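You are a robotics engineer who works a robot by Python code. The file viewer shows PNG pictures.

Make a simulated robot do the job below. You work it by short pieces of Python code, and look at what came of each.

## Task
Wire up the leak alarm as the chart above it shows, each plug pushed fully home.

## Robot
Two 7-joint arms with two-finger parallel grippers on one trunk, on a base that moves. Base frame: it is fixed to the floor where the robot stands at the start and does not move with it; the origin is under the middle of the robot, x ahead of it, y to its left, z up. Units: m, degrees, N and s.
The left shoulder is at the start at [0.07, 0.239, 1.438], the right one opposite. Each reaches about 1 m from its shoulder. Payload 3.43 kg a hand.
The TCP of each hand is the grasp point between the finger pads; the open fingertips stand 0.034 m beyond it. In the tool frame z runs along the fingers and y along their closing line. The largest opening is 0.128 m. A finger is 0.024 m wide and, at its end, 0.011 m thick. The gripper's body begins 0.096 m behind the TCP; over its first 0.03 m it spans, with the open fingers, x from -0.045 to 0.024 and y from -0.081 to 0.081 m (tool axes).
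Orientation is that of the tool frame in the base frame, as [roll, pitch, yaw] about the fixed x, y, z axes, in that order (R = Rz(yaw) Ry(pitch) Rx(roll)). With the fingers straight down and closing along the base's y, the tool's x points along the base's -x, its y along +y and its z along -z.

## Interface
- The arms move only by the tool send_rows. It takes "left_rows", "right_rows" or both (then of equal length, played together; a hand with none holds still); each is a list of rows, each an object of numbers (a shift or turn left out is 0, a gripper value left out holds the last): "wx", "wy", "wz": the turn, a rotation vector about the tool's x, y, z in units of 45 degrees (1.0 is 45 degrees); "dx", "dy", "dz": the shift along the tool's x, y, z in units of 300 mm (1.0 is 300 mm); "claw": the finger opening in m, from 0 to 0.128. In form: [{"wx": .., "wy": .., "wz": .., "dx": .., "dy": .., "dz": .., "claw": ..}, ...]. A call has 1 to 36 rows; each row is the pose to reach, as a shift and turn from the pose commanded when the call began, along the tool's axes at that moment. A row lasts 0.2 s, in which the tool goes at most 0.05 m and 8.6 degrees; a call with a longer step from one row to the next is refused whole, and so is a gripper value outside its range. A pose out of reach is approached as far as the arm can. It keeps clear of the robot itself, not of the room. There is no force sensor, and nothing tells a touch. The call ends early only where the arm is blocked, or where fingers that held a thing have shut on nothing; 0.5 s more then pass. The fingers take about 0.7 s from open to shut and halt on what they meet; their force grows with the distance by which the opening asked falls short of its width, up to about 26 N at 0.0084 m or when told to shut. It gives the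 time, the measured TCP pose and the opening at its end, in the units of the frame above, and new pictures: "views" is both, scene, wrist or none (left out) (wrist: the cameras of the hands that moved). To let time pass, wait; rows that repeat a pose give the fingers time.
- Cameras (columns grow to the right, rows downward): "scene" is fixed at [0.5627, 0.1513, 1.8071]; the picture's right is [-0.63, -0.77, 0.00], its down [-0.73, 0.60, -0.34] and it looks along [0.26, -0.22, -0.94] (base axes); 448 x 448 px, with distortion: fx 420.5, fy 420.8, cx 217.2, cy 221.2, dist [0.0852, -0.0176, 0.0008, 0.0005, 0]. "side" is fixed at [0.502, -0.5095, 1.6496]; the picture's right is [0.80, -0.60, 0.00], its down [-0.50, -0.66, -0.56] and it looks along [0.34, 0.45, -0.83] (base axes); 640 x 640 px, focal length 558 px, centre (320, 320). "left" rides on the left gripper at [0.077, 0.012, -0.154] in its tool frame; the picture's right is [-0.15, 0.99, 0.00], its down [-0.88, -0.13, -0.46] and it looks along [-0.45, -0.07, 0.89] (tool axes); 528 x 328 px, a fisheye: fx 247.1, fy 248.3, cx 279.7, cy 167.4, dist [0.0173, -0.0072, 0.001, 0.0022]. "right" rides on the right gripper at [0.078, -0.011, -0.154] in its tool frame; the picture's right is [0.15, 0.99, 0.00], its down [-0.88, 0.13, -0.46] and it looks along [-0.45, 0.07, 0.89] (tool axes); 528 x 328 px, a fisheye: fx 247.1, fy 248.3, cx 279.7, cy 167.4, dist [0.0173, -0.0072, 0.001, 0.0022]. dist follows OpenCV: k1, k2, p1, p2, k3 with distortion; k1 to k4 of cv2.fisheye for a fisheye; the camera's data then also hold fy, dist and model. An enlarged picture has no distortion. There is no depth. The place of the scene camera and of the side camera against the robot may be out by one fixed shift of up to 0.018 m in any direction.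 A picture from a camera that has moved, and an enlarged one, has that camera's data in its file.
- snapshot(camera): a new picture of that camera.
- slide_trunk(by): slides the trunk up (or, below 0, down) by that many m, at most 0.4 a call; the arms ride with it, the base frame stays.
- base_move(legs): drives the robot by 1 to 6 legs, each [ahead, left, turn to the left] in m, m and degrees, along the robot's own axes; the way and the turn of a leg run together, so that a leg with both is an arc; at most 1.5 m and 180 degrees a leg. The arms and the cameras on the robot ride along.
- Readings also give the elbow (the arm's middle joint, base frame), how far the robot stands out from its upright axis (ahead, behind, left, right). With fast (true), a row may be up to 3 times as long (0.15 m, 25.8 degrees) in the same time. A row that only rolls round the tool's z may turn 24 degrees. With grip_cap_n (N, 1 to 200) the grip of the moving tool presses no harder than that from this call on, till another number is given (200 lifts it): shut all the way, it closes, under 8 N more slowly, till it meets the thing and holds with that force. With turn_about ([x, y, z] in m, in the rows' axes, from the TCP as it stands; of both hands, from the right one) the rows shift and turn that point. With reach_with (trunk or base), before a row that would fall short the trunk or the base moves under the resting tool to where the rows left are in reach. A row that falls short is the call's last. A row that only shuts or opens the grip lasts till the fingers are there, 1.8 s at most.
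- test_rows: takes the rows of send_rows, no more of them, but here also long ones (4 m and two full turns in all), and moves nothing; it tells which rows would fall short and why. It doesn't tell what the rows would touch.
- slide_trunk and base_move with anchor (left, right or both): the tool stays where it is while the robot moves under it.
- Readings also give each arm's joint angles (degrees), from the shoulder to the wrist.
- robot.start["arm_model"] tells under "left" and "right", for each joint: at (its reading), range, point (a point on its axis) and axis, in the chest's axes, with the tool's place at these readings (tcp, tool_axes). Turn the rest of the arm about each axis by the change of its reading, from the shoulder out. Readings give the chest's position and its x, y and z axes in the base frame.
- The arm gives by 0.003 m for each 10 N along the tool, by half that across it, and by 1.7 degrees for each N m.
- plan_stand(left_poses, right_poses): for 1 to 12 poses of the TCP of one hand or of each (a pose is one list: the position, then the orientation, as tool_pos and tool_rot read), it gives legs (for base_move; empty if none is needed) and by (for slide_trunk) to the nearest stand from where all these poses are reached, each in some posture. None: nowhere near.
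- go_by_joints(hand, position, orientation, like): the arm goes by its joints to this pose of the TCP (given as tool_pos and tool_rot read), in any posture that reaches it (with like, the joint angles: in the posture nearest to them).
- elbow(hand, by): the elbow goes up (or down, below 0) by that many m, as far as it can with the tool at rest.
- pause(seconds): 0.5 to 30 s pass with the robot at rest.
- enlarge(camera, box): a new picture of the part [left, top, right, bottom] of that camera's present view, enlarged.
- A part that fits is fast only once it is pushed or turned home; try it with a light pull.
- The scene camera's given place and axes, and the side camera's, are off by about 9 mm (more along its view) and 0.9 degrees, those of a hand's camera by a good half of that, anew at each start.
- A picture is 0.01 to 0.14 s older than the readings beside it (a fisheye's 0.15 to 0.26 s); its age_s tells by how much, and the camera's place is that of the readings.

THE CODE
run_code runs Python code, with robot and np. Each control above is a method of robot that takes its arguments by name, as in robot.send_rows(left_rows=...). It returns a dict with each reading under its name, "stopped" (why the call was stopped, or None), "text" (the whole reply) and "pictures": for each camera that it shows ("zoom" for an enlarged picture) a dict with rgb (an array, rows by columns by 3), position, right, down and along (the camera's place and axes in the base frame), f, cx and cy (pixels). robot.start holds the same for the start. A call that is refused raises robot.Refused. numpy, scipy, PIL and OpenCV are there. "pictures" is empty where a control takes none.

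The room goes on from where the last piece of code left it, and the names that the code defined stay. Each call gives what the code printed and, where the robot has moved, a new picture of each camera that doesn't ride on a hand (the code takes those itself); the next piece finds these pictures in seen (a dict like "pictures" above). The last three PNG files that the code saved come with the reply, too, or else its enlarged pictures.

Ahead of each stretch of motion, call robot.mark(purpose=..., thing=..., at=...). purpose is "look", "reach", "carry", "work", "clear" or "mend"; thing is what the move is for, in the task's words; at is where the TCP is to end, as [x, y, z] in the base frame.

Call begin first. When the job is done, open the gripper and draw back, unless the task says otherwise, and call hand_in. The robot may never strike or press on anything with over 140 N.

Request:
begin()

```text
The code runs in /workdir/runs/start0.
time: 0.0
left_tool_pos: [0.643, 0.3285, 1.0785]
left_tool_rot: [179.8, -0.2, -180.0]
left_gripper_width: 0.128
left_joint angles: [50.0, -18.7, 42.5, 90.8, -47.9, -115.6, -45.6]
left_elbow: [0.4037, 0.1213, 1.1903]
right_tool_pos: [0.4732, -0.2203, 1.1068]
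right_tool_rot: [179.7, 0.0, 180.0]
right_gripper_width: 0.1281
right_joint angles: [68.6, 48.6, -79.4, 126.8, -104.7, 93.6, -103.7]
right_elbow: [0.361, -0.5402, 1.3323]
trunk travel left (down, up): [-0.918, 0.022]
robot x, y, heading: [-0.0016, -0.001, 0.1]
stands out: [0.701, 0.299, 0.409, 0.616]
chest position: [0.0058, -0.0021, 1.4365]
chest axes: [[1.0, 0.0, -0.0041], [0.0, 1.0, 0.001], [0.0041, -0.001, 1.0]]
at 0 s; pictures: scene, side
```

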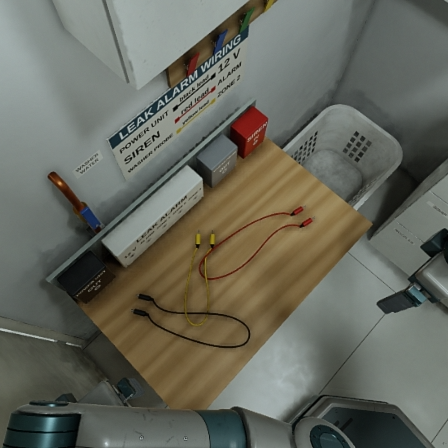

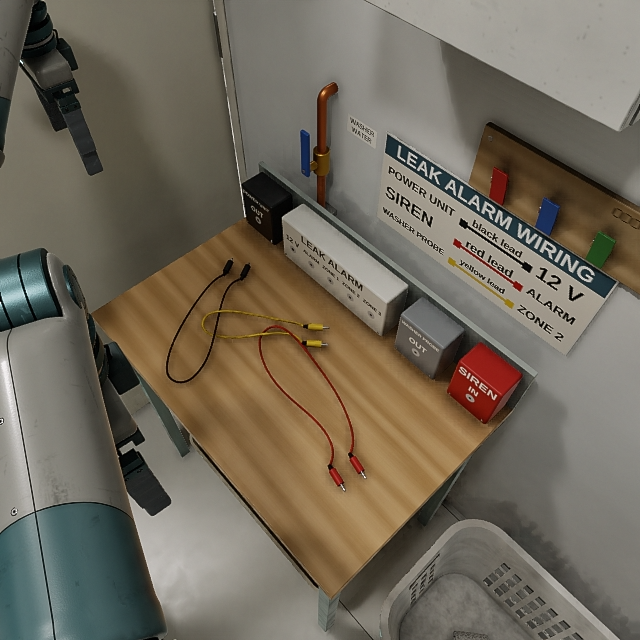

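```python
from PIL import Image
print(robot.start.keys())
print(robot.start['arm_model'])
for k,v in robot.start['pictures'].items():
    print(k,{a:b for a,b in v.items() if a!='rgb'})
def save(p,name):
    Image.fromarray(p['rgb']).save(name)
def zoom(cam,box,name=None):
    r=robot.enlarge(camera=cam,box=box)
    p=r['pictures']['zoom']
    if name: save(p,name)
    return p
z1=zoom('side',[370,120,630,380],'z1.png')
z2=zoom('side',[270,205,410,345],'z2.png')
z3=zoom('side',[385,285,535,435],'z3.png')
print({a:b for a,b in z2.items() if a!='rgb'}, z2['rgb'].shape)
```

```text
dict_keys(['stopped', 'text', 'time', 'left_tool_pos', 'left_tool_rot', 'left_gripper_width', 'left_joint angles', 'left_elbow', 'right_tool_pos', 'right_tool_rot', 'right_gripper_width', 'right_joint angles', 'right_elbow', 'trunk travel left (down, up)', 'robot x, y, heading', 'stands out', 'chest position', 'chest axes', 'pictures', 'arm_model'])
{'left': {'at': [49.97, -18.74, 42.54, 90.77, -47.91, -115.56, -45.63], 'range': [[-66.0, 170.0], [-23.0, 147.0], [-147.0, 147.0], [2.0, 144.0], [-164.0, 164.0], [-115.0, 115.0], [-172.0, 172.0]], 'point': [[0.064, 0.1647, 0.0005], [0.064, 0.2408, 0.0004], [0.1576, 0.1995, -0.0775], [0.3966, 0.1239, -0.2452], [0.4883, 0.1831, -0.218], [0.6322, 0.3307, -0.1185], [0.6326, 0.3307, -0.1735]], 'axis': [[0.0, -1.0, 0.001], [0.64, 0.0007, 0.7684], [-0.7276, 0.3218, 0.6058], [0.2508, -0.6971, 0.6716], [-0.6287, -0.6449, -0.4346], [0.7144, -0.6997, 0.0048], [-0.0059, 0.0009, 1.0]], 'slides': [False, False, False, False, False, False, False], 'tcp': [0.6336, 0.3305, -0.3545], 'tool_axes': [[-1.0, 0.0007, -0.0059], [0.0007, 1.0, -0.0009], [0.0059, -0.0009, -1.0]]}, 'right': {'at': [68.63, 48.65, -79.35, 126.8, -104.69, 93.64, -103.67], 'range': [[-66.0, 170.0],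 [-23.0, 147.0], [-147.0, 147.0], [2.0, 144.0], [-164.0, 164.0], [-115.0, 115.0], [-172.0, 172.0]], 'point': [[0.064, -0.1619, 0.0008], [0.064, -0.238, 0.0009], [0.1432, -0.3345, -0.0296], [0.3527, -0.5385, -0.1039], [0.4089, -0.441, -0.1048], [0.4627, -0.2191, -0.0895], [0.4631, -0.219, -0.1445]], 'axis': [[0.0, -1.0, 0.001], [-0.3605, -0.0009, -0.9328], [0.6162, -0.7509, -0.2374], [0.2249, -0.1211, 0.9668], [0.2352, 0.9697, 0.0668], [-0.9717, 0.2361, -0.0066], [0.0072, 0.0016, -1.0]], 'slides': [False, False, False, False, False, False, False], 'tcp': [0.4644, -0.2187, -0.3255], 'tool_axes': [[-1.0, -0.0003, -0.0072], [-0.0003, 1.0, 0.0016], [0.0072, 0.0016, -1.0]]}}
scene {'position': array([0.5627, 0.1513, 1.8071]), 'right': array([-0.6333, -0.7739,  0.    ]), 'down': array([-0.7273,  0.5951, -0.3418]), 'along': array([ 0.2645, -0.2164, -0.9398]), 'f': 420.5, 'cx': 217.2, 'cy': 221.2, 'fy': 420.8, 'dist': array([ 0.0852, -0.0176,  0.0008,  0.0005,  0.    ]), 'model': 'radial', 'age_s': 0.081}
right {'position': array([ 0.3947, -0.234 ,  1.2609]), 'right': array([-0.1477,  0.9891,  0.0047]), 'down': array([0.8811, 0.1294, 0.4548]), 'along': array([ 0.4492,  0.0712, -0.8906]), 'f': 247.1, 'cx': 279.7, 'cy': 167.4, 'fy': 248.3, 'dist': array([ 0.0173, -0.0072,  0.001 ,  0.0022]), 'model': 'fisheye', 'age_s': 0.198}
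left {'position': array([0.5642, 0.3402, 1.2307]), 'right': array([0.1464, 0.9892, 0.0014]), 'down': array([ 0.8815, -0.131 ,  0.4536]), 'along': array([ 0.4488, -0.0651, -0.8913]), 'f': 247.1, 'cx': 279.7, 'cy': 167.4, 'fy': 248.3, 'dist': array([ 0.0173, -0.0072,  0.001 ,  0.0022]), 'model': 'fisheye', 'age_s': 0.188}
side {'position': array([ 0.502 , -0.5095,  1.6496]), 'right': array([ 0.7991, -0.6012,  0.    ]), 'down': array([-0.4962, -0.6596, -0.5645]), 'along': array([ 0.3393,  0.4511, -0.8254]), 'f': 558.1, 'cx': 320.0, 'cy': 320.0, 'age_s': 0.095}
{'position': array([ 0.502 , -0.5095,  1.6496]), 'right': array([ 0.7991, -0.6012,  0.    ]), 'down': array([-0.4962, -0.6596, -0.5645]), 'along': array([ 0.3393,  0.4511, -0.8254]), 'f': 2551.2, 'cx': 228.6, 'cy': 525.7, 'age_s': 0.095} (640, 640, 3)
at 0 s; pictures: z1.png, z2.png, z3.png
```

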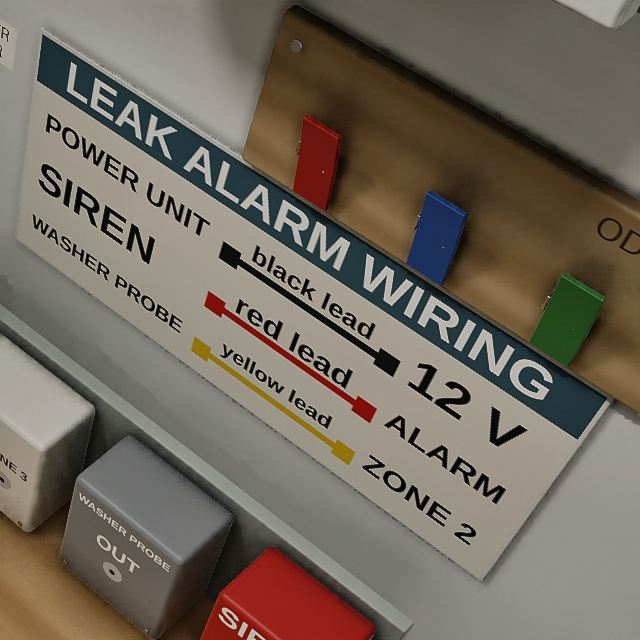

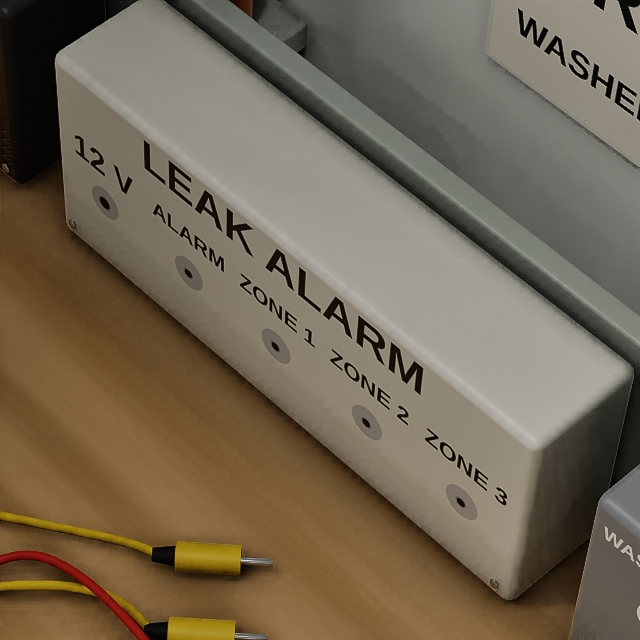

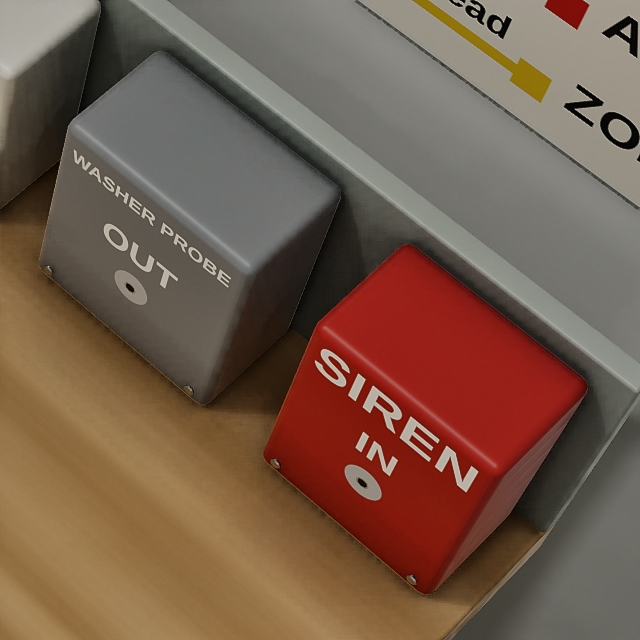

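```python
z4=zoom('side',[195,165,315,285],'z1.png')
z5=zoom('side',[160,245,340,425],'z2.png')
z6=zoom('side',[290,410,400,520],'z3.png')
```

```text
at 0 s; pictures: z1.png, z2.png, z3.png
```

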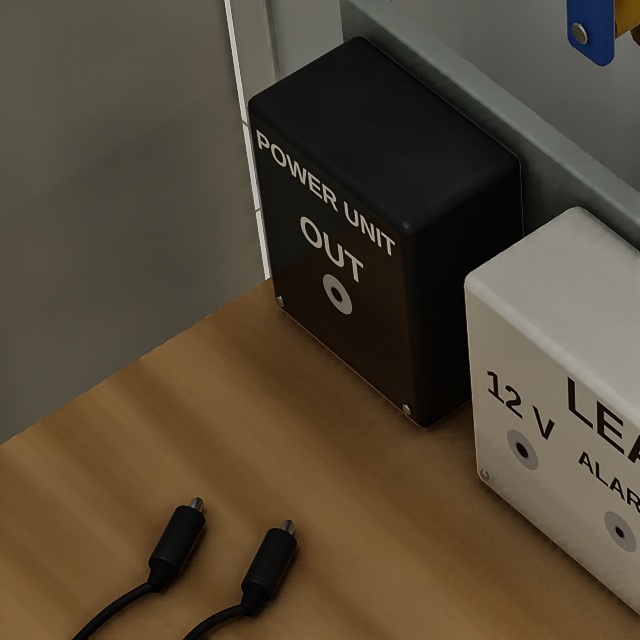

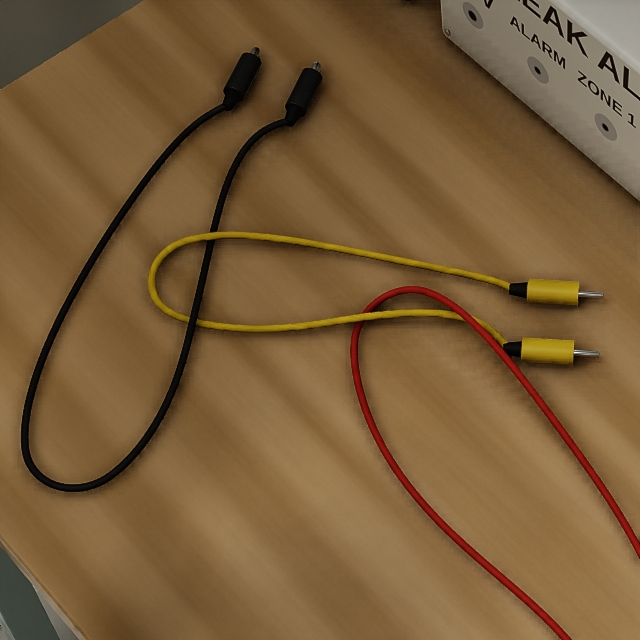

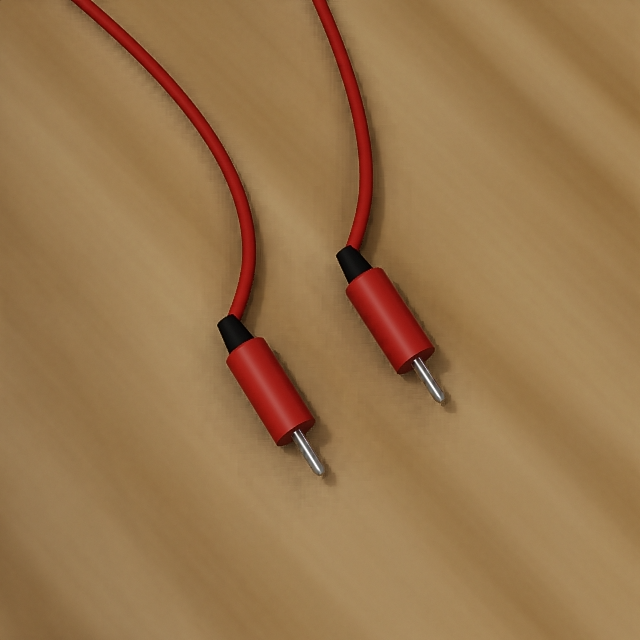

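```python
s1=zoom('scene',[55,215,165,325],'z1.png')
s2=zoom('scene',[115,165,225,275],'z2.png')
s3=zoom('scene',[195,115,320,240],'z3.png')
```

```text
at 0 s; pictures: z1.png, z2.png, z3.png
```

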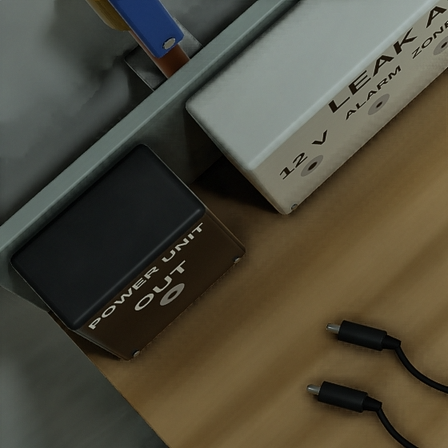

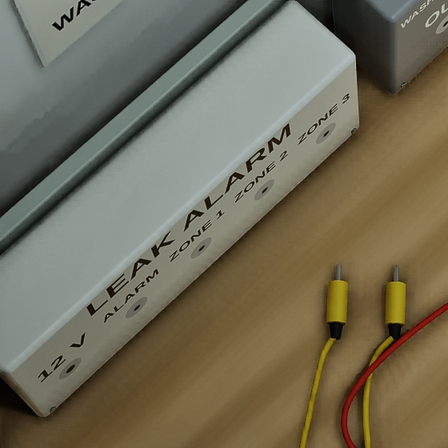

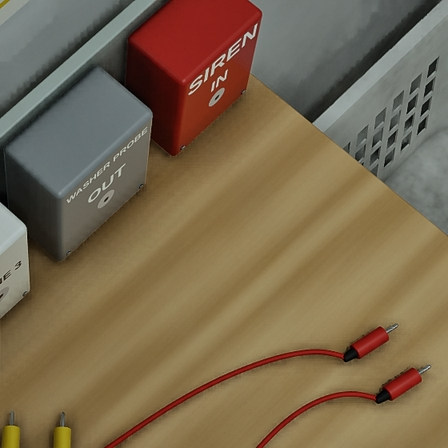

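```python
L0=robot.snapshot(camera='left')['pictures']['left']; R0=robot.snapshot(camera='right')['pictures']['right']
Image.fromarray(L0['rgb']).resize((1056,656),Image.LANCZOS).save('z1.png')
Image.fromarray(R0['rgb']).resize((1056,656),Image.LANCZOS).save('z2.png')
```

```text
at 0 s; pictures: z1.png, z2.png
```

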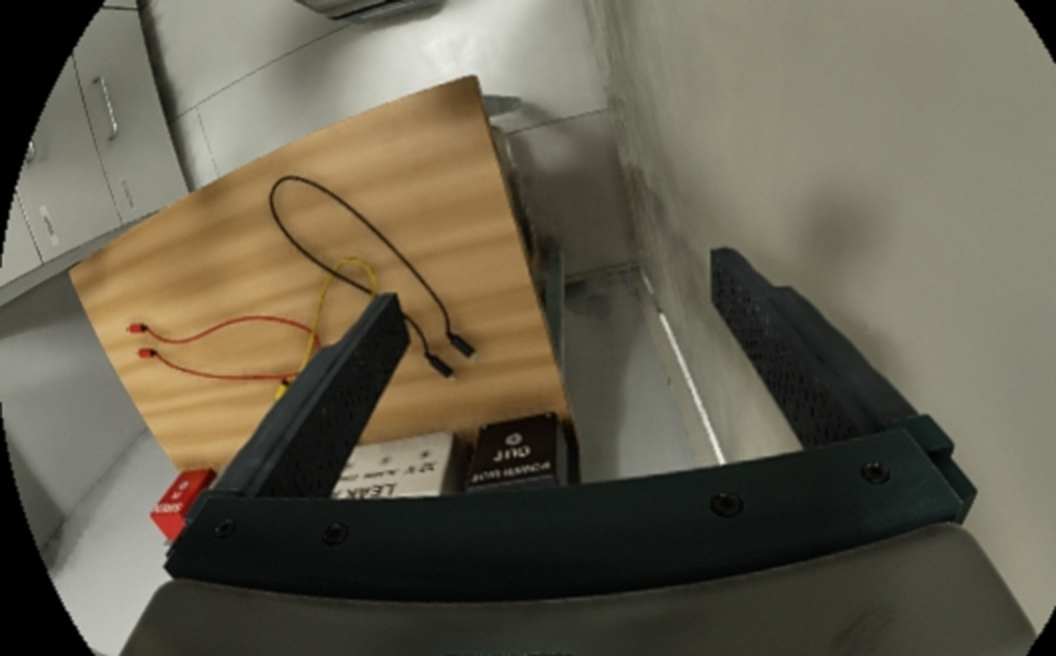

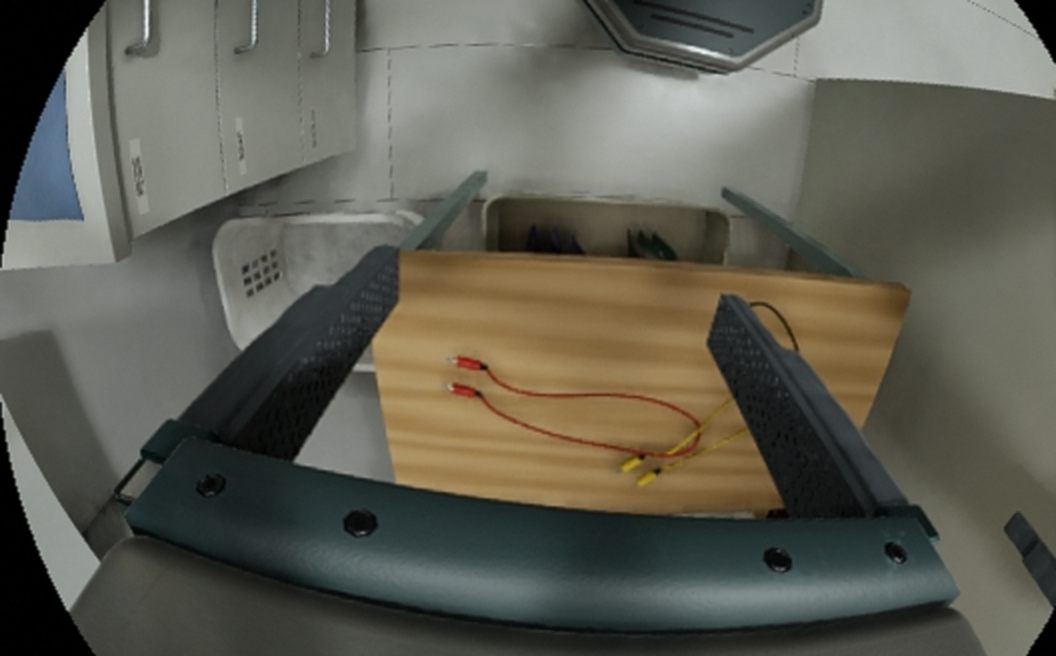

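```python
import cv2
from scipy.spatial.transform import Rotation as Rot
np.set_printoptions(precision=4,suppress=True,linewidth=150)
def ray(p,uv):
    u,v=uv
    fx=p['f'];fy=p.get('fy',fx)
    m=p.get('model')
    K=np.array([[fx,0,p['cx']],[0,fy,p['cy']],[0,0,1.]])
    if m=='fisheye':
        x,y=cv2.fisheye.undistortPoints(np.array([[[u,v]]],float),K,np.array(p['dist'],float))[0,0]
    elif m=='radial':
        x,y=cv2.undistortPoints(np.array([[[u,v]]],float),K,np.array(p['dist'],float))[0,0]
    else:
        x,y=(u-p['cx'])/fx,(v-p['cy'])/fy
    d=x*np.array(p['right'])+y*np.array(p['down'])+np.array(p['along'])
    return np.array(p['position'],float),d/np.linalg.norm(d)
def proj(p,X):
    X=np.atleast_2d(np.array(X,float))-p['position']
    c=np.stack([X@p['right'],X@p['down'],X@p['along']],1)
    fx=p['f'];fy=p.get('fy',fx)
    K=np.array([[fx,0,p['cx']],[0,fy,p['cy']],[0,0,1.]])
    m=p.get('model')
    if m=='fisheye':
        o=cv2.fisheye.projectPoints(c[None],np.zeros(3),np.zeros(3),K,np.array(p['dist'],float))[0][0]
    elif m=='radial':
        o=cv2.projectPoints(c,np.zeros(3),np.zeros(3),K,np.array(p['dist'],float))[0][:,0]
    else:
        o=np.stack([fx*c[:,0]/c[:,2]+p['cx'],fy*c[:,1]/c[:,2]+p['cy']],1)
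    return o.squeeze()
def tri(*obs):
    A=np.zeros((3,3));b=np.zeros(3);rs=[]
    for p,uv in obs:
        o,d=ray(p,uv);rs.append((o,d))
        M=np.eye(3)-np.outer(d,d);A+=M;b+=M@o
    X=np.linalg.solve(A,b)
    return X,np.array([np.linalg.norm(np.cross(X-o,d)) for o,d in rs])
def onz(p,uv,z):
    o,d=ray(p,uv);return o+d*(z-o[2])/d[2]
F={'power':((z4,(337,294)),(s1,(172,294))),
'12V':((z2,(104.5,202.5)),(s2,(70.5,369))),
'ALARM':((z2,(188,273)),(s2,(137,307))),
'Z1':((z2,(275,346)),(s2,(201.5,248))),
'Z2':((z2,(366,423)),(s2,(264.5,190))),
'Z3':((z2,(460,502)),(s2,(326,133))),
'probe':((z3,(130,287.5)),(s3,(106.5,199.5))),
'siren':((z3,(362,482.5)),(s3,(217,97.5))),
'k1tip':((z4,(198,500)),(s1,(307,388.5))),
'k1tail':((z4,(157,587)),(s1,(380,406))),
'k2tip':((z4,(289,522)),(s1,(328,327))),
'k2tail':((z4,(249,609)),(s1,(398,344))),
'y1tip':((z5,(602,294.5)),(s2,(338.5,264))),
'y1tail':((z5,(510,289)),(s2,(335,338))),
'y2tip':((z5,(599,354)),(s2,(396,265))),
'y2tail':((z5,(505,348)),(s2,(394,338))),
'r1tip':((z6,(443,402)),(s3,(398,325))),
'r1tail':((z6,(346,251)),(s3,(345,356))),
'r2tip':((z6,(323,475)),(s3,(430,366))),
'r2tail':((z6,(227,319)),(s3,(377,398))),
}
P={}
for k,o in F.items():
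    P[k],e=tri(*o);print(k,P[k],e)
for k in ['k1','k2','y1','y2','r1','r2']:
    d=P[k+'tip']-P[k+'tail'];print(k,np.linalg.norm(d),np.degrees(np.arctan2(d[1],d[0])))
for k in P: print(k,proj(L0,P[k])*2,proj(R0,P[k])*2)
```

```text
power [0.9046 0.2486 0.7855] [0.0023 0.0023]
12V [0.9167 0.138  0.7838] [0.0023 0.0023]
ALARM [0.923  0.0827 0.7832] [0.0019 0.0019]
Z1 [0.9292 0.0279 0.7819] [0.002 0.002]
Z2 [ 0.9357 -0.0273  0.7803] [0.0019 0.0019]
Z3 [ 0.9417 -0.0825  0.78  ] [0.0016 0.0016]
probe [ 0.9544 -0.1943  0.7772] [0.002 0.002]
siren [ 0.9689 -0.3183  0.7742] [0.0018 0.0018]
k1tip [0.8167 0.2212 0.7471] [0.0019 0.0019]
k1tail [0.7804 0.193  0.7472] [0.0021 0.0021]
k2tip [0.8391 0.1895 0.7476] [0.002 0.002]
k2tail [0.8034 0.1624 0.747 ] [0.0018 0.0018]
y1tip [ 0.8768 -0.0395  0.7426] [0.0014 0.0014]
y1tail [ 0.8386 -0.0063  0.7429] [0.0013 0.0013]
y2tip [ 0.8526 -0.0684  0.7415] [0.0013 0.0013]
y2tail [ 0.8142 -0.0357  0.743 ] [0.0011 0.0011]
r1tip [ 0.7458 -0.3118  0.7359] [0.0007 0.0007]
r1tail [ 0.7513 -0.2614  0.7404] [0.0001 0.0001]
r2tip [ 0.7059 -0.3075  0.7357] [0.0003 0.0003]
r2tail [ 0.7112 -0.2569  0.7409] [0.0003 0.0003]
k1 0.04602379267477347 37.73833989454096
k2 0.044842050107078806 37.160556970429205
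y1 0.050574826455637635 -40.9438019285467
y2 0.05049400063187751 -40.3922621522558
r1 0.05088565426950012 -96.16750930777192
r2 0.05119178133487587 -95.97573242460726
power [523.1219 431.9144] [809.8673 520.8519]
12V [434.859 447.735] [747.6476 525.604 ]
ALARM [394.95   454.5246] [713.9388 527.5536]
Z1 [358.6356 460.1052] [678.935  528.6723]
Z2 [325.3087 464.8518] [642.4057 529.0671]
Z3 [294.4992 469.3213] [605.091  529.2812]
probe [241.16   475.8455] [528.062  526.6731]
siren [193.2469 481.2437] [444.1601 520.7245]
k1tip [487.0252 351.6521] [810.2156 463.6772]
k1tail [455.5046 326.1403] [804.8104 444.4585]
k2tip [464.6916 372.1473] [787.9174 474.1907]
k2tail [434.8297 347.838 ] [781.9512 455.4655]
y1tip [311.4844 413.1063] [641.0695 482.8412]
y1tail [321.3813 386.8284] [669.7887 465.3311]
y2tip [287.9295 399.4033] [625.5322 468.6205]
y2tail [296.0431 372.9301] [654.6194 450.8232]
r1tip [144.9436 348.9834] [456.4631 382.5101]
r1tail [164.3456 349.6899] [494.6949 393.2548]
r2tip [136.0985 324.6674] [461.2951 355.8019]
r2tail [155.1009 324.5464] [500.9473 367.0314]
at 0 s; pictures: none, as the robot has not moved
```

```python
def zat(cam,p,X,half,name=None):
    uv=proj(p,X)
    u,v=int(round(uv[0])),int(round(uv[1]))
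    H,W=p['rgb'].shape[:2]
    u=min(max(u,half),W-half);v=min(max(v,half),H-half)
    return zoom(cam,[u-half,v-half,u+half,v+half],name)
info=lambda p:{a:(b if a!='rgb' else b.shape) for a,b in p.items()}
l1=zoom('left',[185,155,275,245],'z1.png');print(info(l1))
r1=zoom('right',[205,160,265,220],'z2.png');print(info(r1))
r2=zoom('right',[295,200,355,260],'z3.png');print(info(r2))
print(info(L0));print(info(R0))
```

```text
{'position': array([0.5642, 0.3402, 1.2307]), 'right': array([0.1464, 0.9892, 0.0014]), 'down': array([ 0.8815, -0.131 ,  0.4536]), 'along': array([ 0.4488, -0.0651, -0.8913]), 'f': 1331.2, 'cx': 553.5, 'cy': 72.9, 'age_s': 0.188, 'rgb': (528, 528, 3)}
{'position': array([ 0.3947, -0.234 ,  1.2609]), 'right': array([-0.1477,  0.9891,  0.0047]), 'down': array([0.8811, 0.1294, 0.4548]), 'along': array([ 0.4492,  0.0712, -0.8906]), 'f': 1969.7, 'cx': 633.4, 'cy': 76.2, 'age_s': 0.198, 'rgb': (528, 528, 3)}
{'position': array([ 0.3947, -0.234 ,  1.2609]), 'right': array([-0.1477,  0.9891,  0.0047]), 'down': array([0.8811, 0.1294, 0.4548]), 'along': array([ 0.4492,  0.0712, -0.8906]), 'f': 1950.7, 'cx': -118.5, 'cy': -258.1, 'age_s': 0.198, 'rgb': (528, 528, 3)}
{'position': array([0.5642, 0.3402, 1.2307]), 'right': array([0.1464, 0.9892, 0.0014]), 'down': array([ 0.8815, -0.131 ,  0.4536]), 'along': array([ 0.4488, -0.0651, -0.8913]), 'f': 247.1, 'cx': 279.7, 'cy': 167.4, 'fy': 248.3, 'dist': array([ 0.0173, -0.0072,  0.001 ,  0.0022]), 'model': 'fisheye', 'age_s': 0.188, 'rgb': (328, 528, 3)}
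{'position': array([ 0.3947, -0.234 ,  1.2609]), 'right': array([-0.1477,  0.9891,  0.0047]), 'down': array([0.8811, 0.1294, 0.4548]), 'along': array([ 0.4492,  0.0712, -0.8906]), 'f': 247.1, 'cx': 279.7, 'cy': 167.4, 'fy': 248.3, 'dist': array([ 0.0173, -0.0072,  0.001 ,  0.0022]), 'model': 'fisheye', 'age_s': 0.198, 'rgb': (328, 528, 3)}
at 0 s; pictures: z1.png, z2.png, z3.png
```

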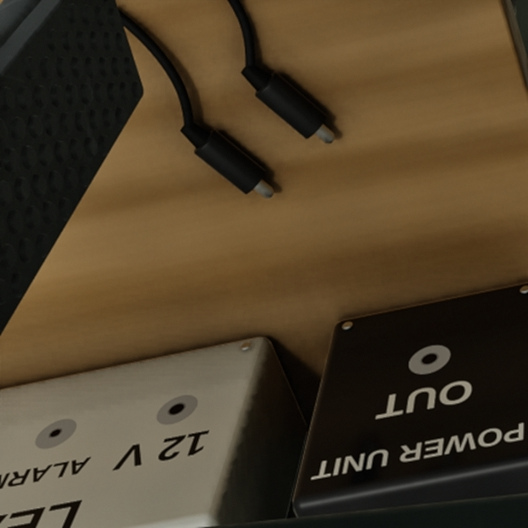

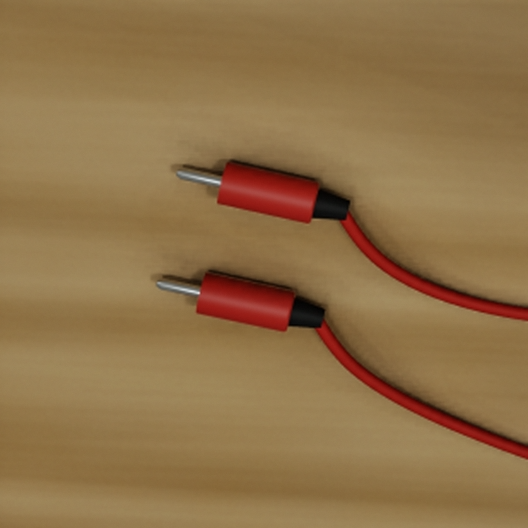

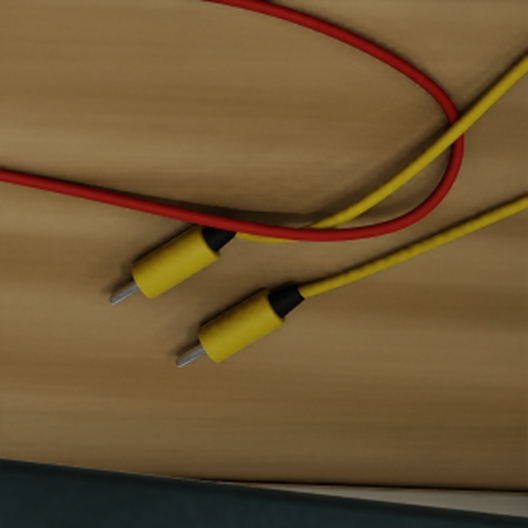

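```python
from scipy.optimize import least_squares
c1=zoom('side',[190,295,240,345],'z1.png')
c2=zoom('side',[250,300,335,385],'z2.png')
OBS=[]  # (point, camera, picture, uv, sigma_px)
for k,o in F.items():
    OBS.append((k,'side',o[0][0],o[0][1],1.5));OBS.append((k,'scene',o[1][0],o[1][1],1.5))
OBS+=[('power','left',l1,(429.5,359.5),1.5),('12V','left',l1,(177,409.5),1.5),('ALARM','left',l1,(55.5,433),1.5),
('k1tip','left',l1,(331,140),2),('k1tail','left',l1,(249,68),2),('k2tip','left',l1,(271,194),2),('k2tail','left',l1,(188,127),2),
('r2tip','right',r1,(176,174),1.5),('r2tail','right',r1,(349,209),1.5),('r1tip','right',r1,(156,285),1.5),('r1tail','right',r1,(324,318),1.5),
('y2tip','right',r2,(110,300),1.5),('y1tip','right',r2,(177,363),1.5),('y1tail','right',r2,(301,292),1.5)]
def corr(p,c):
    # c: shift (camera axes) and turn (camera axes)
    R=np.stack([p['right'],p['down'],p['along']],1)
    U,_,Vt=np.linalg.svd(R);R=U@Vt
    q=dict(p);q['position']=p['position']+R@c[:3]
    R2=R@Rot.from_rotvec(c[3:]).as_matrix()
    q['right'],q['down'],q['along']=R2.T
    return q
cams=['side','scene','left','right']
names=list(F)
socks=['power','12V','ALARM','Z1','Z2','Z3','probe','siren']
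plugpts=[n for n in names if n not in socks]
def res(x):
    C={c:x[6*i:6*i+6] for i,c in enumerate(cams)}
    X={n:x[24+3*i:27+3*i] for i,n in enumerate(names)}
    r=[]
    for n,c,p,uv,s in OBS: r+=list((proj(corr(p,C[c]),X[n])-uv)/s)
    for c in cams:
        sp,sr=(0.009,0.55) if c in('side','scene') else (0.003,0.33)
        r+=list(C[c][:3]/sp)+list(C[c][3:]/np.radians(sr))
    z=np.array([X[n][2] for n in socks]);r+=list((z-z.mean())/0.0003)
    z=np.array([X[n][2] for n in plugpts]);r+=list((z-z.mean())/0.001)
    return np.array(r)
x0=np.concatenate([np.zeros(24)]+[P[n] for n in names])
sol=least_squares(res,x0,x_scale=0.01)
x=sol.x;cov=np.linalg.inv(sol.jac.T@sol.jac);sd=np.sqrt(np.diag(cov))
print(sol.cost*2,len(sol.fun)-len(x))
C={c:x[6*i:6*i+6] for i,c in enumerate(cams)}
for c in cams: print(c,C[c][:3],np.degrees(C[c][3:]))
X={n:x[24+3*i:27+3*i] for i,n in enumerate(names)}
for i,n in enumerate(names): print(n,X[n],sd[24+3*i:27+3*i])
for k in ['k1','k2','y1','y2','r1','r2']:
    d=X[k+'tip']-X[k+'tail'];print(k,np.linalg.norm(d),np.degrees(np.arctan2(d[1],d[0])))
d=X['power']-X['siren'];print(np.degrees(np.arctan2(d[1],d[0]))-90)
SD=corr(robot.start['pictures']['side'],C['side']);SC=corr(robot.start['pictures']['scene'],C['scene'])
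print('cab corner',tri((SD,(633,128)),(SC,(139,88))))
print('table FR',tri((SD,(331,597)),(SC,(372,222))))
print('chart TL',tri((SD,(387,133)),(SC,(107,138))))
print('chart BR',tri((SD,(566,355)),(SC,(245,80))))
print('siren top FR',tri((corr(z3,C['side']),(497,474)),(corr(s3,C['scene']),(262,12))))
print('alarm top FR',tri((corr(z2,C['side']),(535,449)),(corr(s2,C['scene']),(355,56))))
zt=np.mean([X[n][2] for n in plugpts])-0.007
print(zt,onz(SD,(93,314),zt),onz(SD,(331,597),zt),onz(corr(L0,C['left']),(238,38),zt))
```

```text
25.476640740074824 68
side [ 0.0005  0.0015 -0.0067] [-0.1357  0.2422  0.0612]
scene [ 0.0006 -0.0037 -0.0097] [0.399  0.5394 0.4899]
left [-0.0014 -0.0012 -0.0011] [ 0.1474 -0.2173 -0.1722]
right [0.0013 0.0011 0.0029] [ 0.0245  0.1201 -0.0512]
power [0.9055 0.2355 0.793 ] [0.0045 0.0033 0.0053]
12V [0.9164 0.1245 0.793 ] [0.0045 0.003  0.0053]
ALARM [0.9219 0.0693 0.7929] [0.0046 0.003  0.0053]
Z1 [0.9274 0.0142 0.793 ] [0.0046 0.003  0.0053]
Z2 [ 0.9329 -0.0411  0.7929] [0.0046 0.003  0.0053]
Z3 [ 0.9384 -0.0961  0.793 ] [0.0047 0.0031 0.0053]
probe [ 0.9495 -0.2075  0.793 ] [0.0048 0.0035 0.0053]
siren [ 0.9619 -0.3305  0.793 ] [0.0051 0.0041 0.0053]
k1tip [0.8175 0.208  0.755 ] [0.004  0.0032 0.0056]
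k1tail [0.7814 0.1812 0.754 ] [0.0038 0.0031 0.0056]
k2tip [0.8398 0.1768 0.755 ] [0.0042 0.0031 0.0056]
k2tail [0.804  0.1502 0.7544] [0.0039 0.003  0.0056]
y1tip [ 0.8746 -0.0532  0.7547] [0.0044 0.003  0.0056]
y1tail [ 0.8369 -0.0191  0.7547] [0.0041 0.0029 0.0056]
y2tip [ 0.8501 -0.0819  0.7544] [0.0042 0.003  0.0056]
y2tail [ 0.8124 -0.0487  0.7546] [0.004  0.0029 0.0056]
r1tip [ 0.7416 -0.3233  0.7548] [0.0038 0.0039 0.0056]
r1tail [ 0.7474 -0.2725  0.7542] [0.0038 0.0036 0.0056]
r2tip [ 0.7019 -0.319   0.7547] [0.0036 0.0039 0.0056]
r2tail [ 0.7075 -0.2679  0.7543] [0.0036 0.0035 0.0056]
k1 0.04499365122192809 36.610869691621204
k2 0.04467379750116624 36.6008260282874
y1 0.05089887682905976 -42.08771132599952
y2 0.050315258753374836 -41.43240379094176
r1 0.05122268745436868 -96.52092824101977
r2 0.05143350955681127 -96.27978155862361
5.699089537151167
cab corner (array([ 1.2251, -0.1788,  1.0675]), array([0.1099, 0.1099]))
table FR (array([ 0.5923, -0.4261,  0.7495]), array([0.0028, 0.0028]))
chart TL (array([1.0482, 0.0264, 1.076 ]), array([0.0009, 0.0009]))
chart BR (array([ 1.085 , -0.3898,  0.8899]), array([0.0016, 0.0016]))
siren top FR (array([ 0.968 , -0.3726,  0.8608]), array([0.0001, 0.0001]))
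alarm top FR (array([ 0.9434, -0.1266,  0.8594]), array([0.0001, 0.0001]))
0.7475804011002878 [0.5244 0.258  0.7476] [ 0.5897 -0.4257  0.7476] [0.5243 0.2638 0.7476]
at 0 s; pictures: z1.png, z2.png
```

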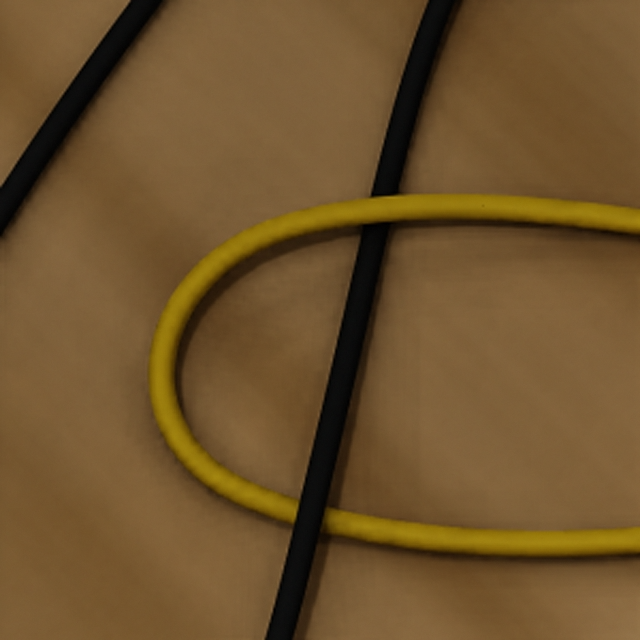

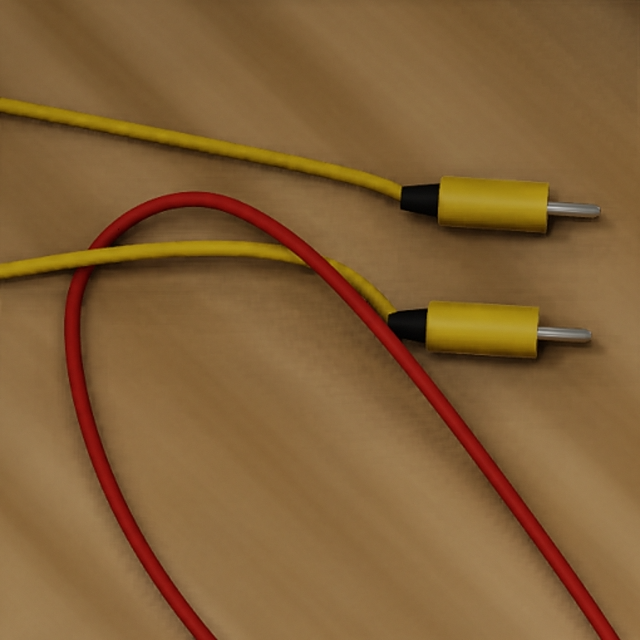

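```python
def plane(p,a,b):
    o,d1=ray(p,a);_,d2=ray(p,b);n=np.cross(d1,d2);return o,n/np.linalg.norm(n)
o,n=plane(SD,(365,0),(633,128))
for uv in [(139,88),(250,0)]:
    o2,d=ray(SC,uv);print('cab edge',o2+d*((o-o2)@n)/(d@n))
o,n=plane(SC,(139,88),(250,0))
o2,d=ray(SD,(633,128));print('cab edge',o2+d*((o-o2)@n)/(d@n))
print('valve',tri((SD,(305,131)),(SC,(83,211))),'pipe',tri((SD,(323,92)),(SC,(55,178))))
def Rdown(yaw,tilt=0):
    return (Rot.from_euler('z',yaw,degrees=True)*Rot.from_euler('y',-tilt,degrees=True)).as_matrix()@np.diag([-1,1,-1.])
def rpy(R): return Rot.from_matrix(R).as_euler('xyz',degrees=True)
def pose(p,R): return [float(v) for v in list(p)+list(rpy(R))]
YAW=5.7;N=np.array([np.cos(np.radians(YAW)),np.sin(np.radians(YAW)),0]);T=np.array([-N[1],N[0],0]);Z=np.array([0,0,1.])
def plug(k):
    d=X[k+'tip']-X[k+'tail'];d[2]=0;d/=np.linalg.norm(d)
    return X[k+'tail']+d*0.019,np.degrees(np.arctan2(d[1],d[0]))
Lp=[pose(plug(k)[0]+Z*0.029,Rdown(plug(k)[1])) for k in['k1','k2']]+[pose(X[s]-N*0.018+Z*0.029,Rdown(YAW)) for s in['power','12V']]
Rp=[pose(plug(k)[0]+Z*0.029,Rdown(plug(k)[1])) for k in['y1','y2','r1','r2']]+[pose(X[s]-N*0.018+Z*0.029,Rdown(YAW)) for s in['Z2','probe','ALARM','siren']]
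print(robot.plan_stand(left_poses=Lp,right_poses=Rp)['text'])
print(robot.plan_stand(left_poses=Lp)['text'])
print(robot.plan_stand(right_poses=Rp)['text'])
print(robot.plan_stand(right_poses=Lp+Rp)['text'])
print(robot.plan_stand(left_poses=Lp+Rp)['text'])
RC=corr(R0,C['right']);LC=corr(L0,C['left'])
for uv in[(625,55),(730,72),(820,15)]: print('base',[onz(RC,np.array(uv)/2,z) for z in(0,0.1,0.2)])
print('leg',onz(RC,(241,87),0),onz(RC,(363,95),0),'wall floor',onz(RC,(408,40),0),onz(RC,(398,110),0),onz(RC,(500,47),0),onz(LC,(295,0),0),onz(LC,(320,133),0))
print('cab right',onz(RC,(178,75),0),onz(RC,(178,5),0))
```

```text
cab edge [ 0.9    -0.002   1.3565]
cab edge [ 0.9087 -0.2015  1.3694]
cab edge [ 0.9159 -0.3683  1.3802]
valve (array([0.9702, 0.1507, 1.038 ]), array([0.0021, 0.0021])) pipe (array([1.0192, 0.1545, 1.0971]), array([0.0054, 0.0054]))
legs: [[0.225, 0.0, 0.0]]
by: -0.4
legs: [[0.225, -0.075, 0.0]]
by: -0.3
legs: [[0.225, 0.0, 0.0], [0.0, 0.0, 15.0]]
by: -0.3
legs: [[0.225, 0.075, 0.0], [0.0, 0.0, 30.0]]
by: -0.2
legs: [[0.3, -0.225, 0.0], [0.0, 0.0, -15.0]]
by: -0.2
base [array([ 0.2569, -0.0846,  0.    ]), array([ 0.268 , -0.0964,  0.1   ]), array([ 0.2791, -0.1081,  0.2   ])]
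base [array([0.2381, 0.1852, 0.    ]), array([0.2507, 0.152 , 0.1   ]), array([0.2633, 0.1189, 0.2   ])]
base [array([0.0078, 0.4054, 0.    ]), array([0.0387, 0.3548, 0.1   ]), array([0.0696, 0.3041, 0.2   ])]
leg [ 0.6079 -0.3916  0.    ] [ 0.5438  0.2427 -0.    ] wall floor [0.1881 0.4293 0.    ] [0.5795 0.4717 0.    ] [-0.0303  1.1415  0.    ] [0.3224 0.4427 0.    ] [ 1.0078  0.4848 -0.    ]
cab right [ 0.5744 -0.7359  0.    ] [ 0.2045 -0.7701  0.    ]
at 0 s; pictures: scene, side
```

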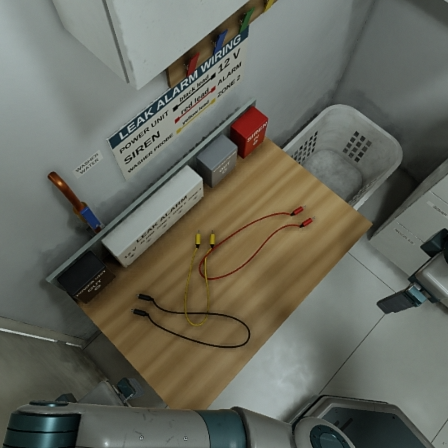

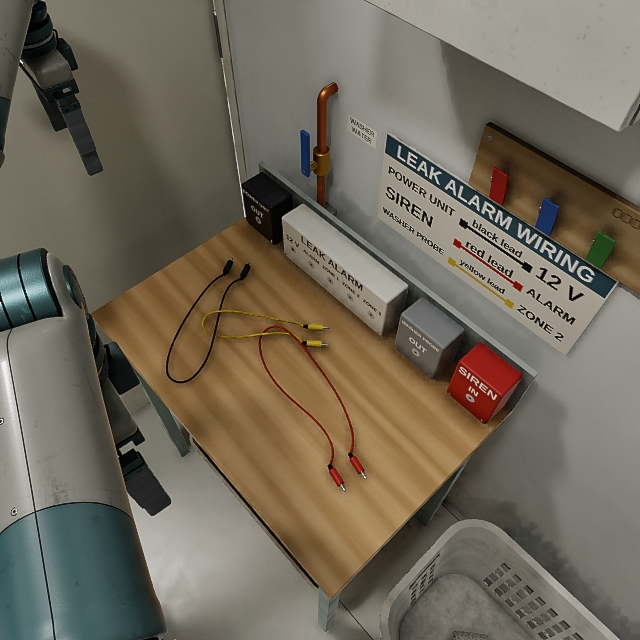

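```python
o,d=ray(RC,(64,131));print('right cabinet top', o+d*(-0.72-o[1])/d[1])
for z in (0.1,0.2,0.3,0.4): print('tray',z,onz(RC,(243,98),z),onz(RC,(362,103),z),onz(SD,(190,445),z),onz(SD,(315,588),z))
r=robot.test_rows(left_rows=[{'dz':0.3}]);print({k:v for k,v in r.items() if k!='pictures'})
a=zoom('side',[20,30,170,180],'z1.png')
b=zoom('side',[270,70,420,220],'z2.png')
c=zoom('scene',[35,155,125,245],'z3.png')
```

```text
right cabinet top [ 0.5922 -0.72    0.8297]
tray 0.1 [ 0.6426 -0.3638  0.1   ] [0.5721 0.2097 0.1   ] [0.5717 0.2032 0.1   ] [ 0.6345 -0.3219  0.1   ]
tray 0.2 [ 0.6214 -0.3525  0.2   ] [0.557  0.1716 0.2   ] [0.5671 0.157  0.2   ] [ 0.6258 -0.3342  0.2   ]
tray 0.3 [ 0.6002 -0.3411  0.3   ] [0.5418 0.1334 0.3   ] [0.5624 0.1109 0.3   ] [ 0.6171 -0.3466  0.3   ]
tray 0.4 [ 0.579  -0.3298  0.4   ] [0.5267 0.0953 0.4   ] [0.5578 0.0648 0.4   ] [ 0.6084 -0.3589  0.4   ]
{'stopped': None, 'text': 'every row is in reach', 'every row is in reach': ''}
at 0 s; pictures: scene, side, z1.png, z2.png, z3.png
```

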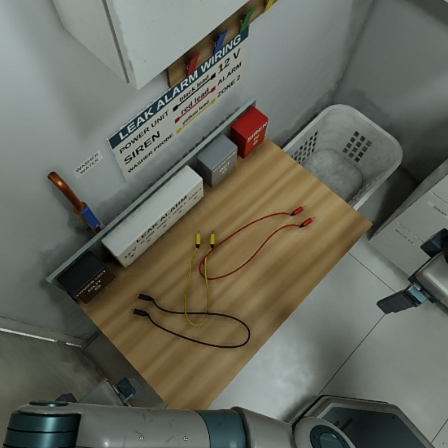

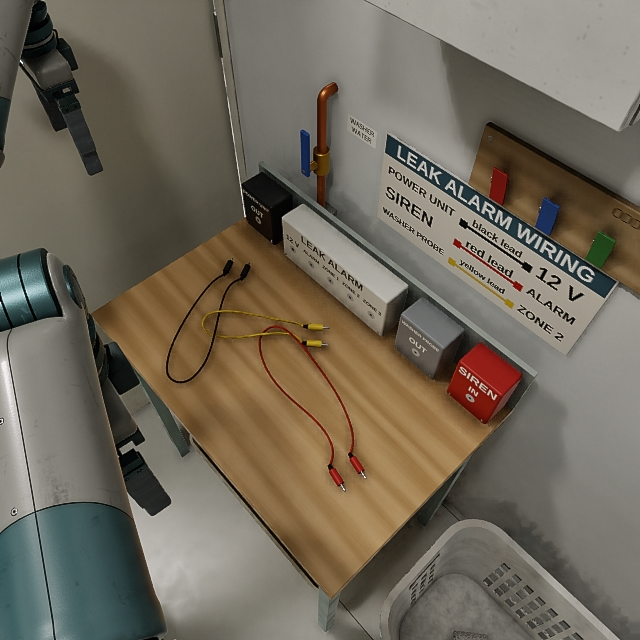

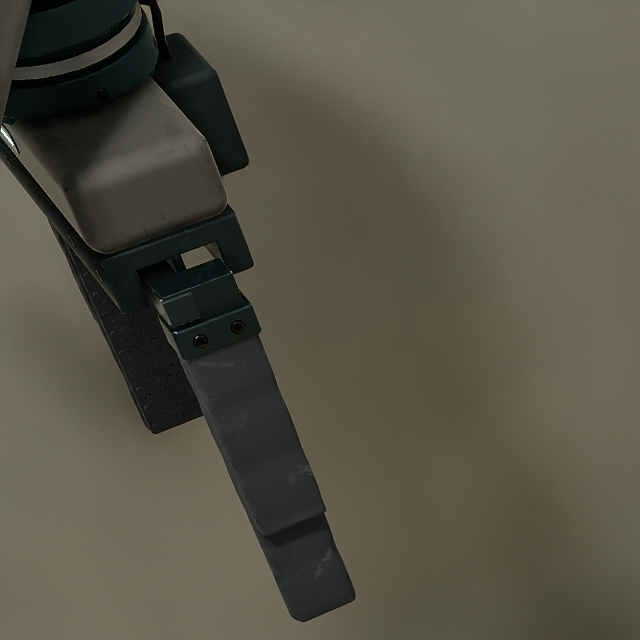

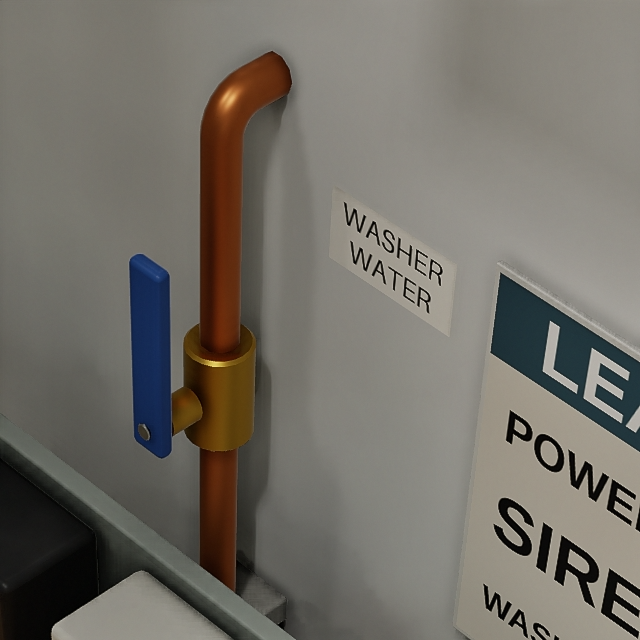

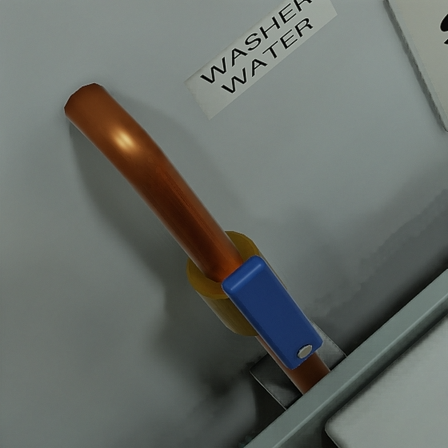

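```python
def show(r):
    for k in ['stopped','time','left_tool_pos','left_tool_rot','left_gripper_width','left_joint angles','left_elbow','right_tool_pos','right_tool_rot','right_gripper_width','right_joint angles','right_elbow','robot x, y, heading','stands out','chest position']:
        if k in r: print(k,r[k])
robot.mark(purpose='reach',thing='plug of the black lead',at=[0.797,0.193,0.785])
r=robot.base_move(legs=[[0.2,-0.02,0]]);print(r['text']);print(info(r['pictures']['scene']))
ST={}
def station(name,r):
    ST[name]={'r':r}
    for c in cams: ST[name][c]=robot.snapshot(camera=c)['pictures'][c]
    return ST[name]
ST['0']={'r':robot.start,'left':L0,'right':R0,'side':robot.start['pictures']['side'],'scene':robot.start['pictures']['scene']}
s=station('1',r)
s['zl']=zat('left',s['left'],(X['k1tip']+X['k2tail'])/2,30)
s['zr1']=zat('right',s['right'],(X['r1tip']+X['r2tail'])/2,30)
s['zr2']=zat('right',s['right'],(X['probe']+X['siren'])/2,45)
s['zl2']=zat('left',s['left'],(X['power']+X['12V'])/2,45)
if r['stopped'] is None:
    r=robot.slide_trunk(by=-0.15);print(r['text'])
    s=station('2',r)
def big(p,name): Image.fromarray(p['rgb']).resize((1056,656),Image.LANCZOS).save(name)
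def tile(ps,name):
    h=max(p['rgb'].shape[0] for p in ps)
    Image.fromarray(np.concatenate([np.pad(p['rgb'],((0,h-p['rgb'].shape[0]),(0,0),(0,0))) for p in ps],1)).save(name)
big(s['left'],'z1.png');big(s['right'],'z2.png')
tile([ST['1'][k] for k in['zl','zr1','zr2']],'z3.png')
```

```text
time: 2.1
left_tool_pos: [0.8459, 0.3073, 1.0801]
left_tool_rot: [179.9, -0.2, 179.7]
left_gripper_width: 0.128
left_joint angles: [49.9, -18.8, 42.5, 90.9, -48.0, -115.7, -45.7]
left_elbow: [0.6089, 0.1014, 1.1898]
right_tool_pos: [0.6752, -0.243, 1.1074]
right_tool_rot: [179.8, 0.0, 179.8]
right_gripper_width: 0.1281
right_joint angles: [68.6, 48.7, -79.3, 126.9, -104.6, 93.6, -103.6]
right_elbow: [0.5598, -0.5593, 1.3297]
trunk travel left (down, up): [-0.918, 0.022]
robot x, y, heading: [0.2058, -0.0202, -0.2]
stands out: [0.699, 0.299, 0.41, 0.616]
chest position: [0.2072, -0.0196, 1.4356]
chest axes: [[1.0, -0.0042, -0.0025], [0.0042, 1.0, 0.0006], [0.0025, -0.0006, 1.0]]
{'position': array([0.5627, 0.1513, 1.8071]), 'right': array([-0.6333, -0.7739,  0.    ]), 'down': array([-0.7273,  0.5951, -0.3418]), 'along': array([ 0.2645, -0.2164, -0.9398]), 'f': 420.5, 'cx': 217.2, 'cy': 221.2, 'fy': 420.8, 'dist': array([ 0.0852, -0.0176,  0.0008,  0.0005,  0.    ]), 'model': 'radial', 'age_s': 0.071, 'rgb': (448, 448, 3)}
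time: 4.5
left_tool_pos: [0.8472, 0.3064, 0.9284]
left_tool_rot: [179.9, -0.3, 179.7]
left_gripper_width: 0.128
left_joint angles: [49.9, -18.7, 42.4, 90.7, -47.9, -115.6, -45.5]
left_elbow: [0.6059, 0.1026, 1.0381]
right_tool_pos: [0.6765, -0.2433, 0.9576]
right_tool_rot: [179.7, -0.1, 179.8]
right_gripper_width: 0.1281
right_joint angles: [68.5, 48.7, -79.3, 126.7, -104.7, 93.6, -103.9]
right_elbow: [0.5596, -0.5616, 1.1815]
trunk travel left (down, up): [-0.768, 0.172]
robot x, y, heading: [0.206, -0.0203, -0.2]
stands out: [0.701, 0.299, 0.409, 0.616]
chest position: [0.2098, -0.0208, 1.287]
chest axes: [[1.0, -0.0042, -0.0039], [0.0042, 1.0, 0.001], [0.0039, -0.001, 1.0]]
at 5 s; pictures: scene, side, z1.png, z2.png, z3.png
```

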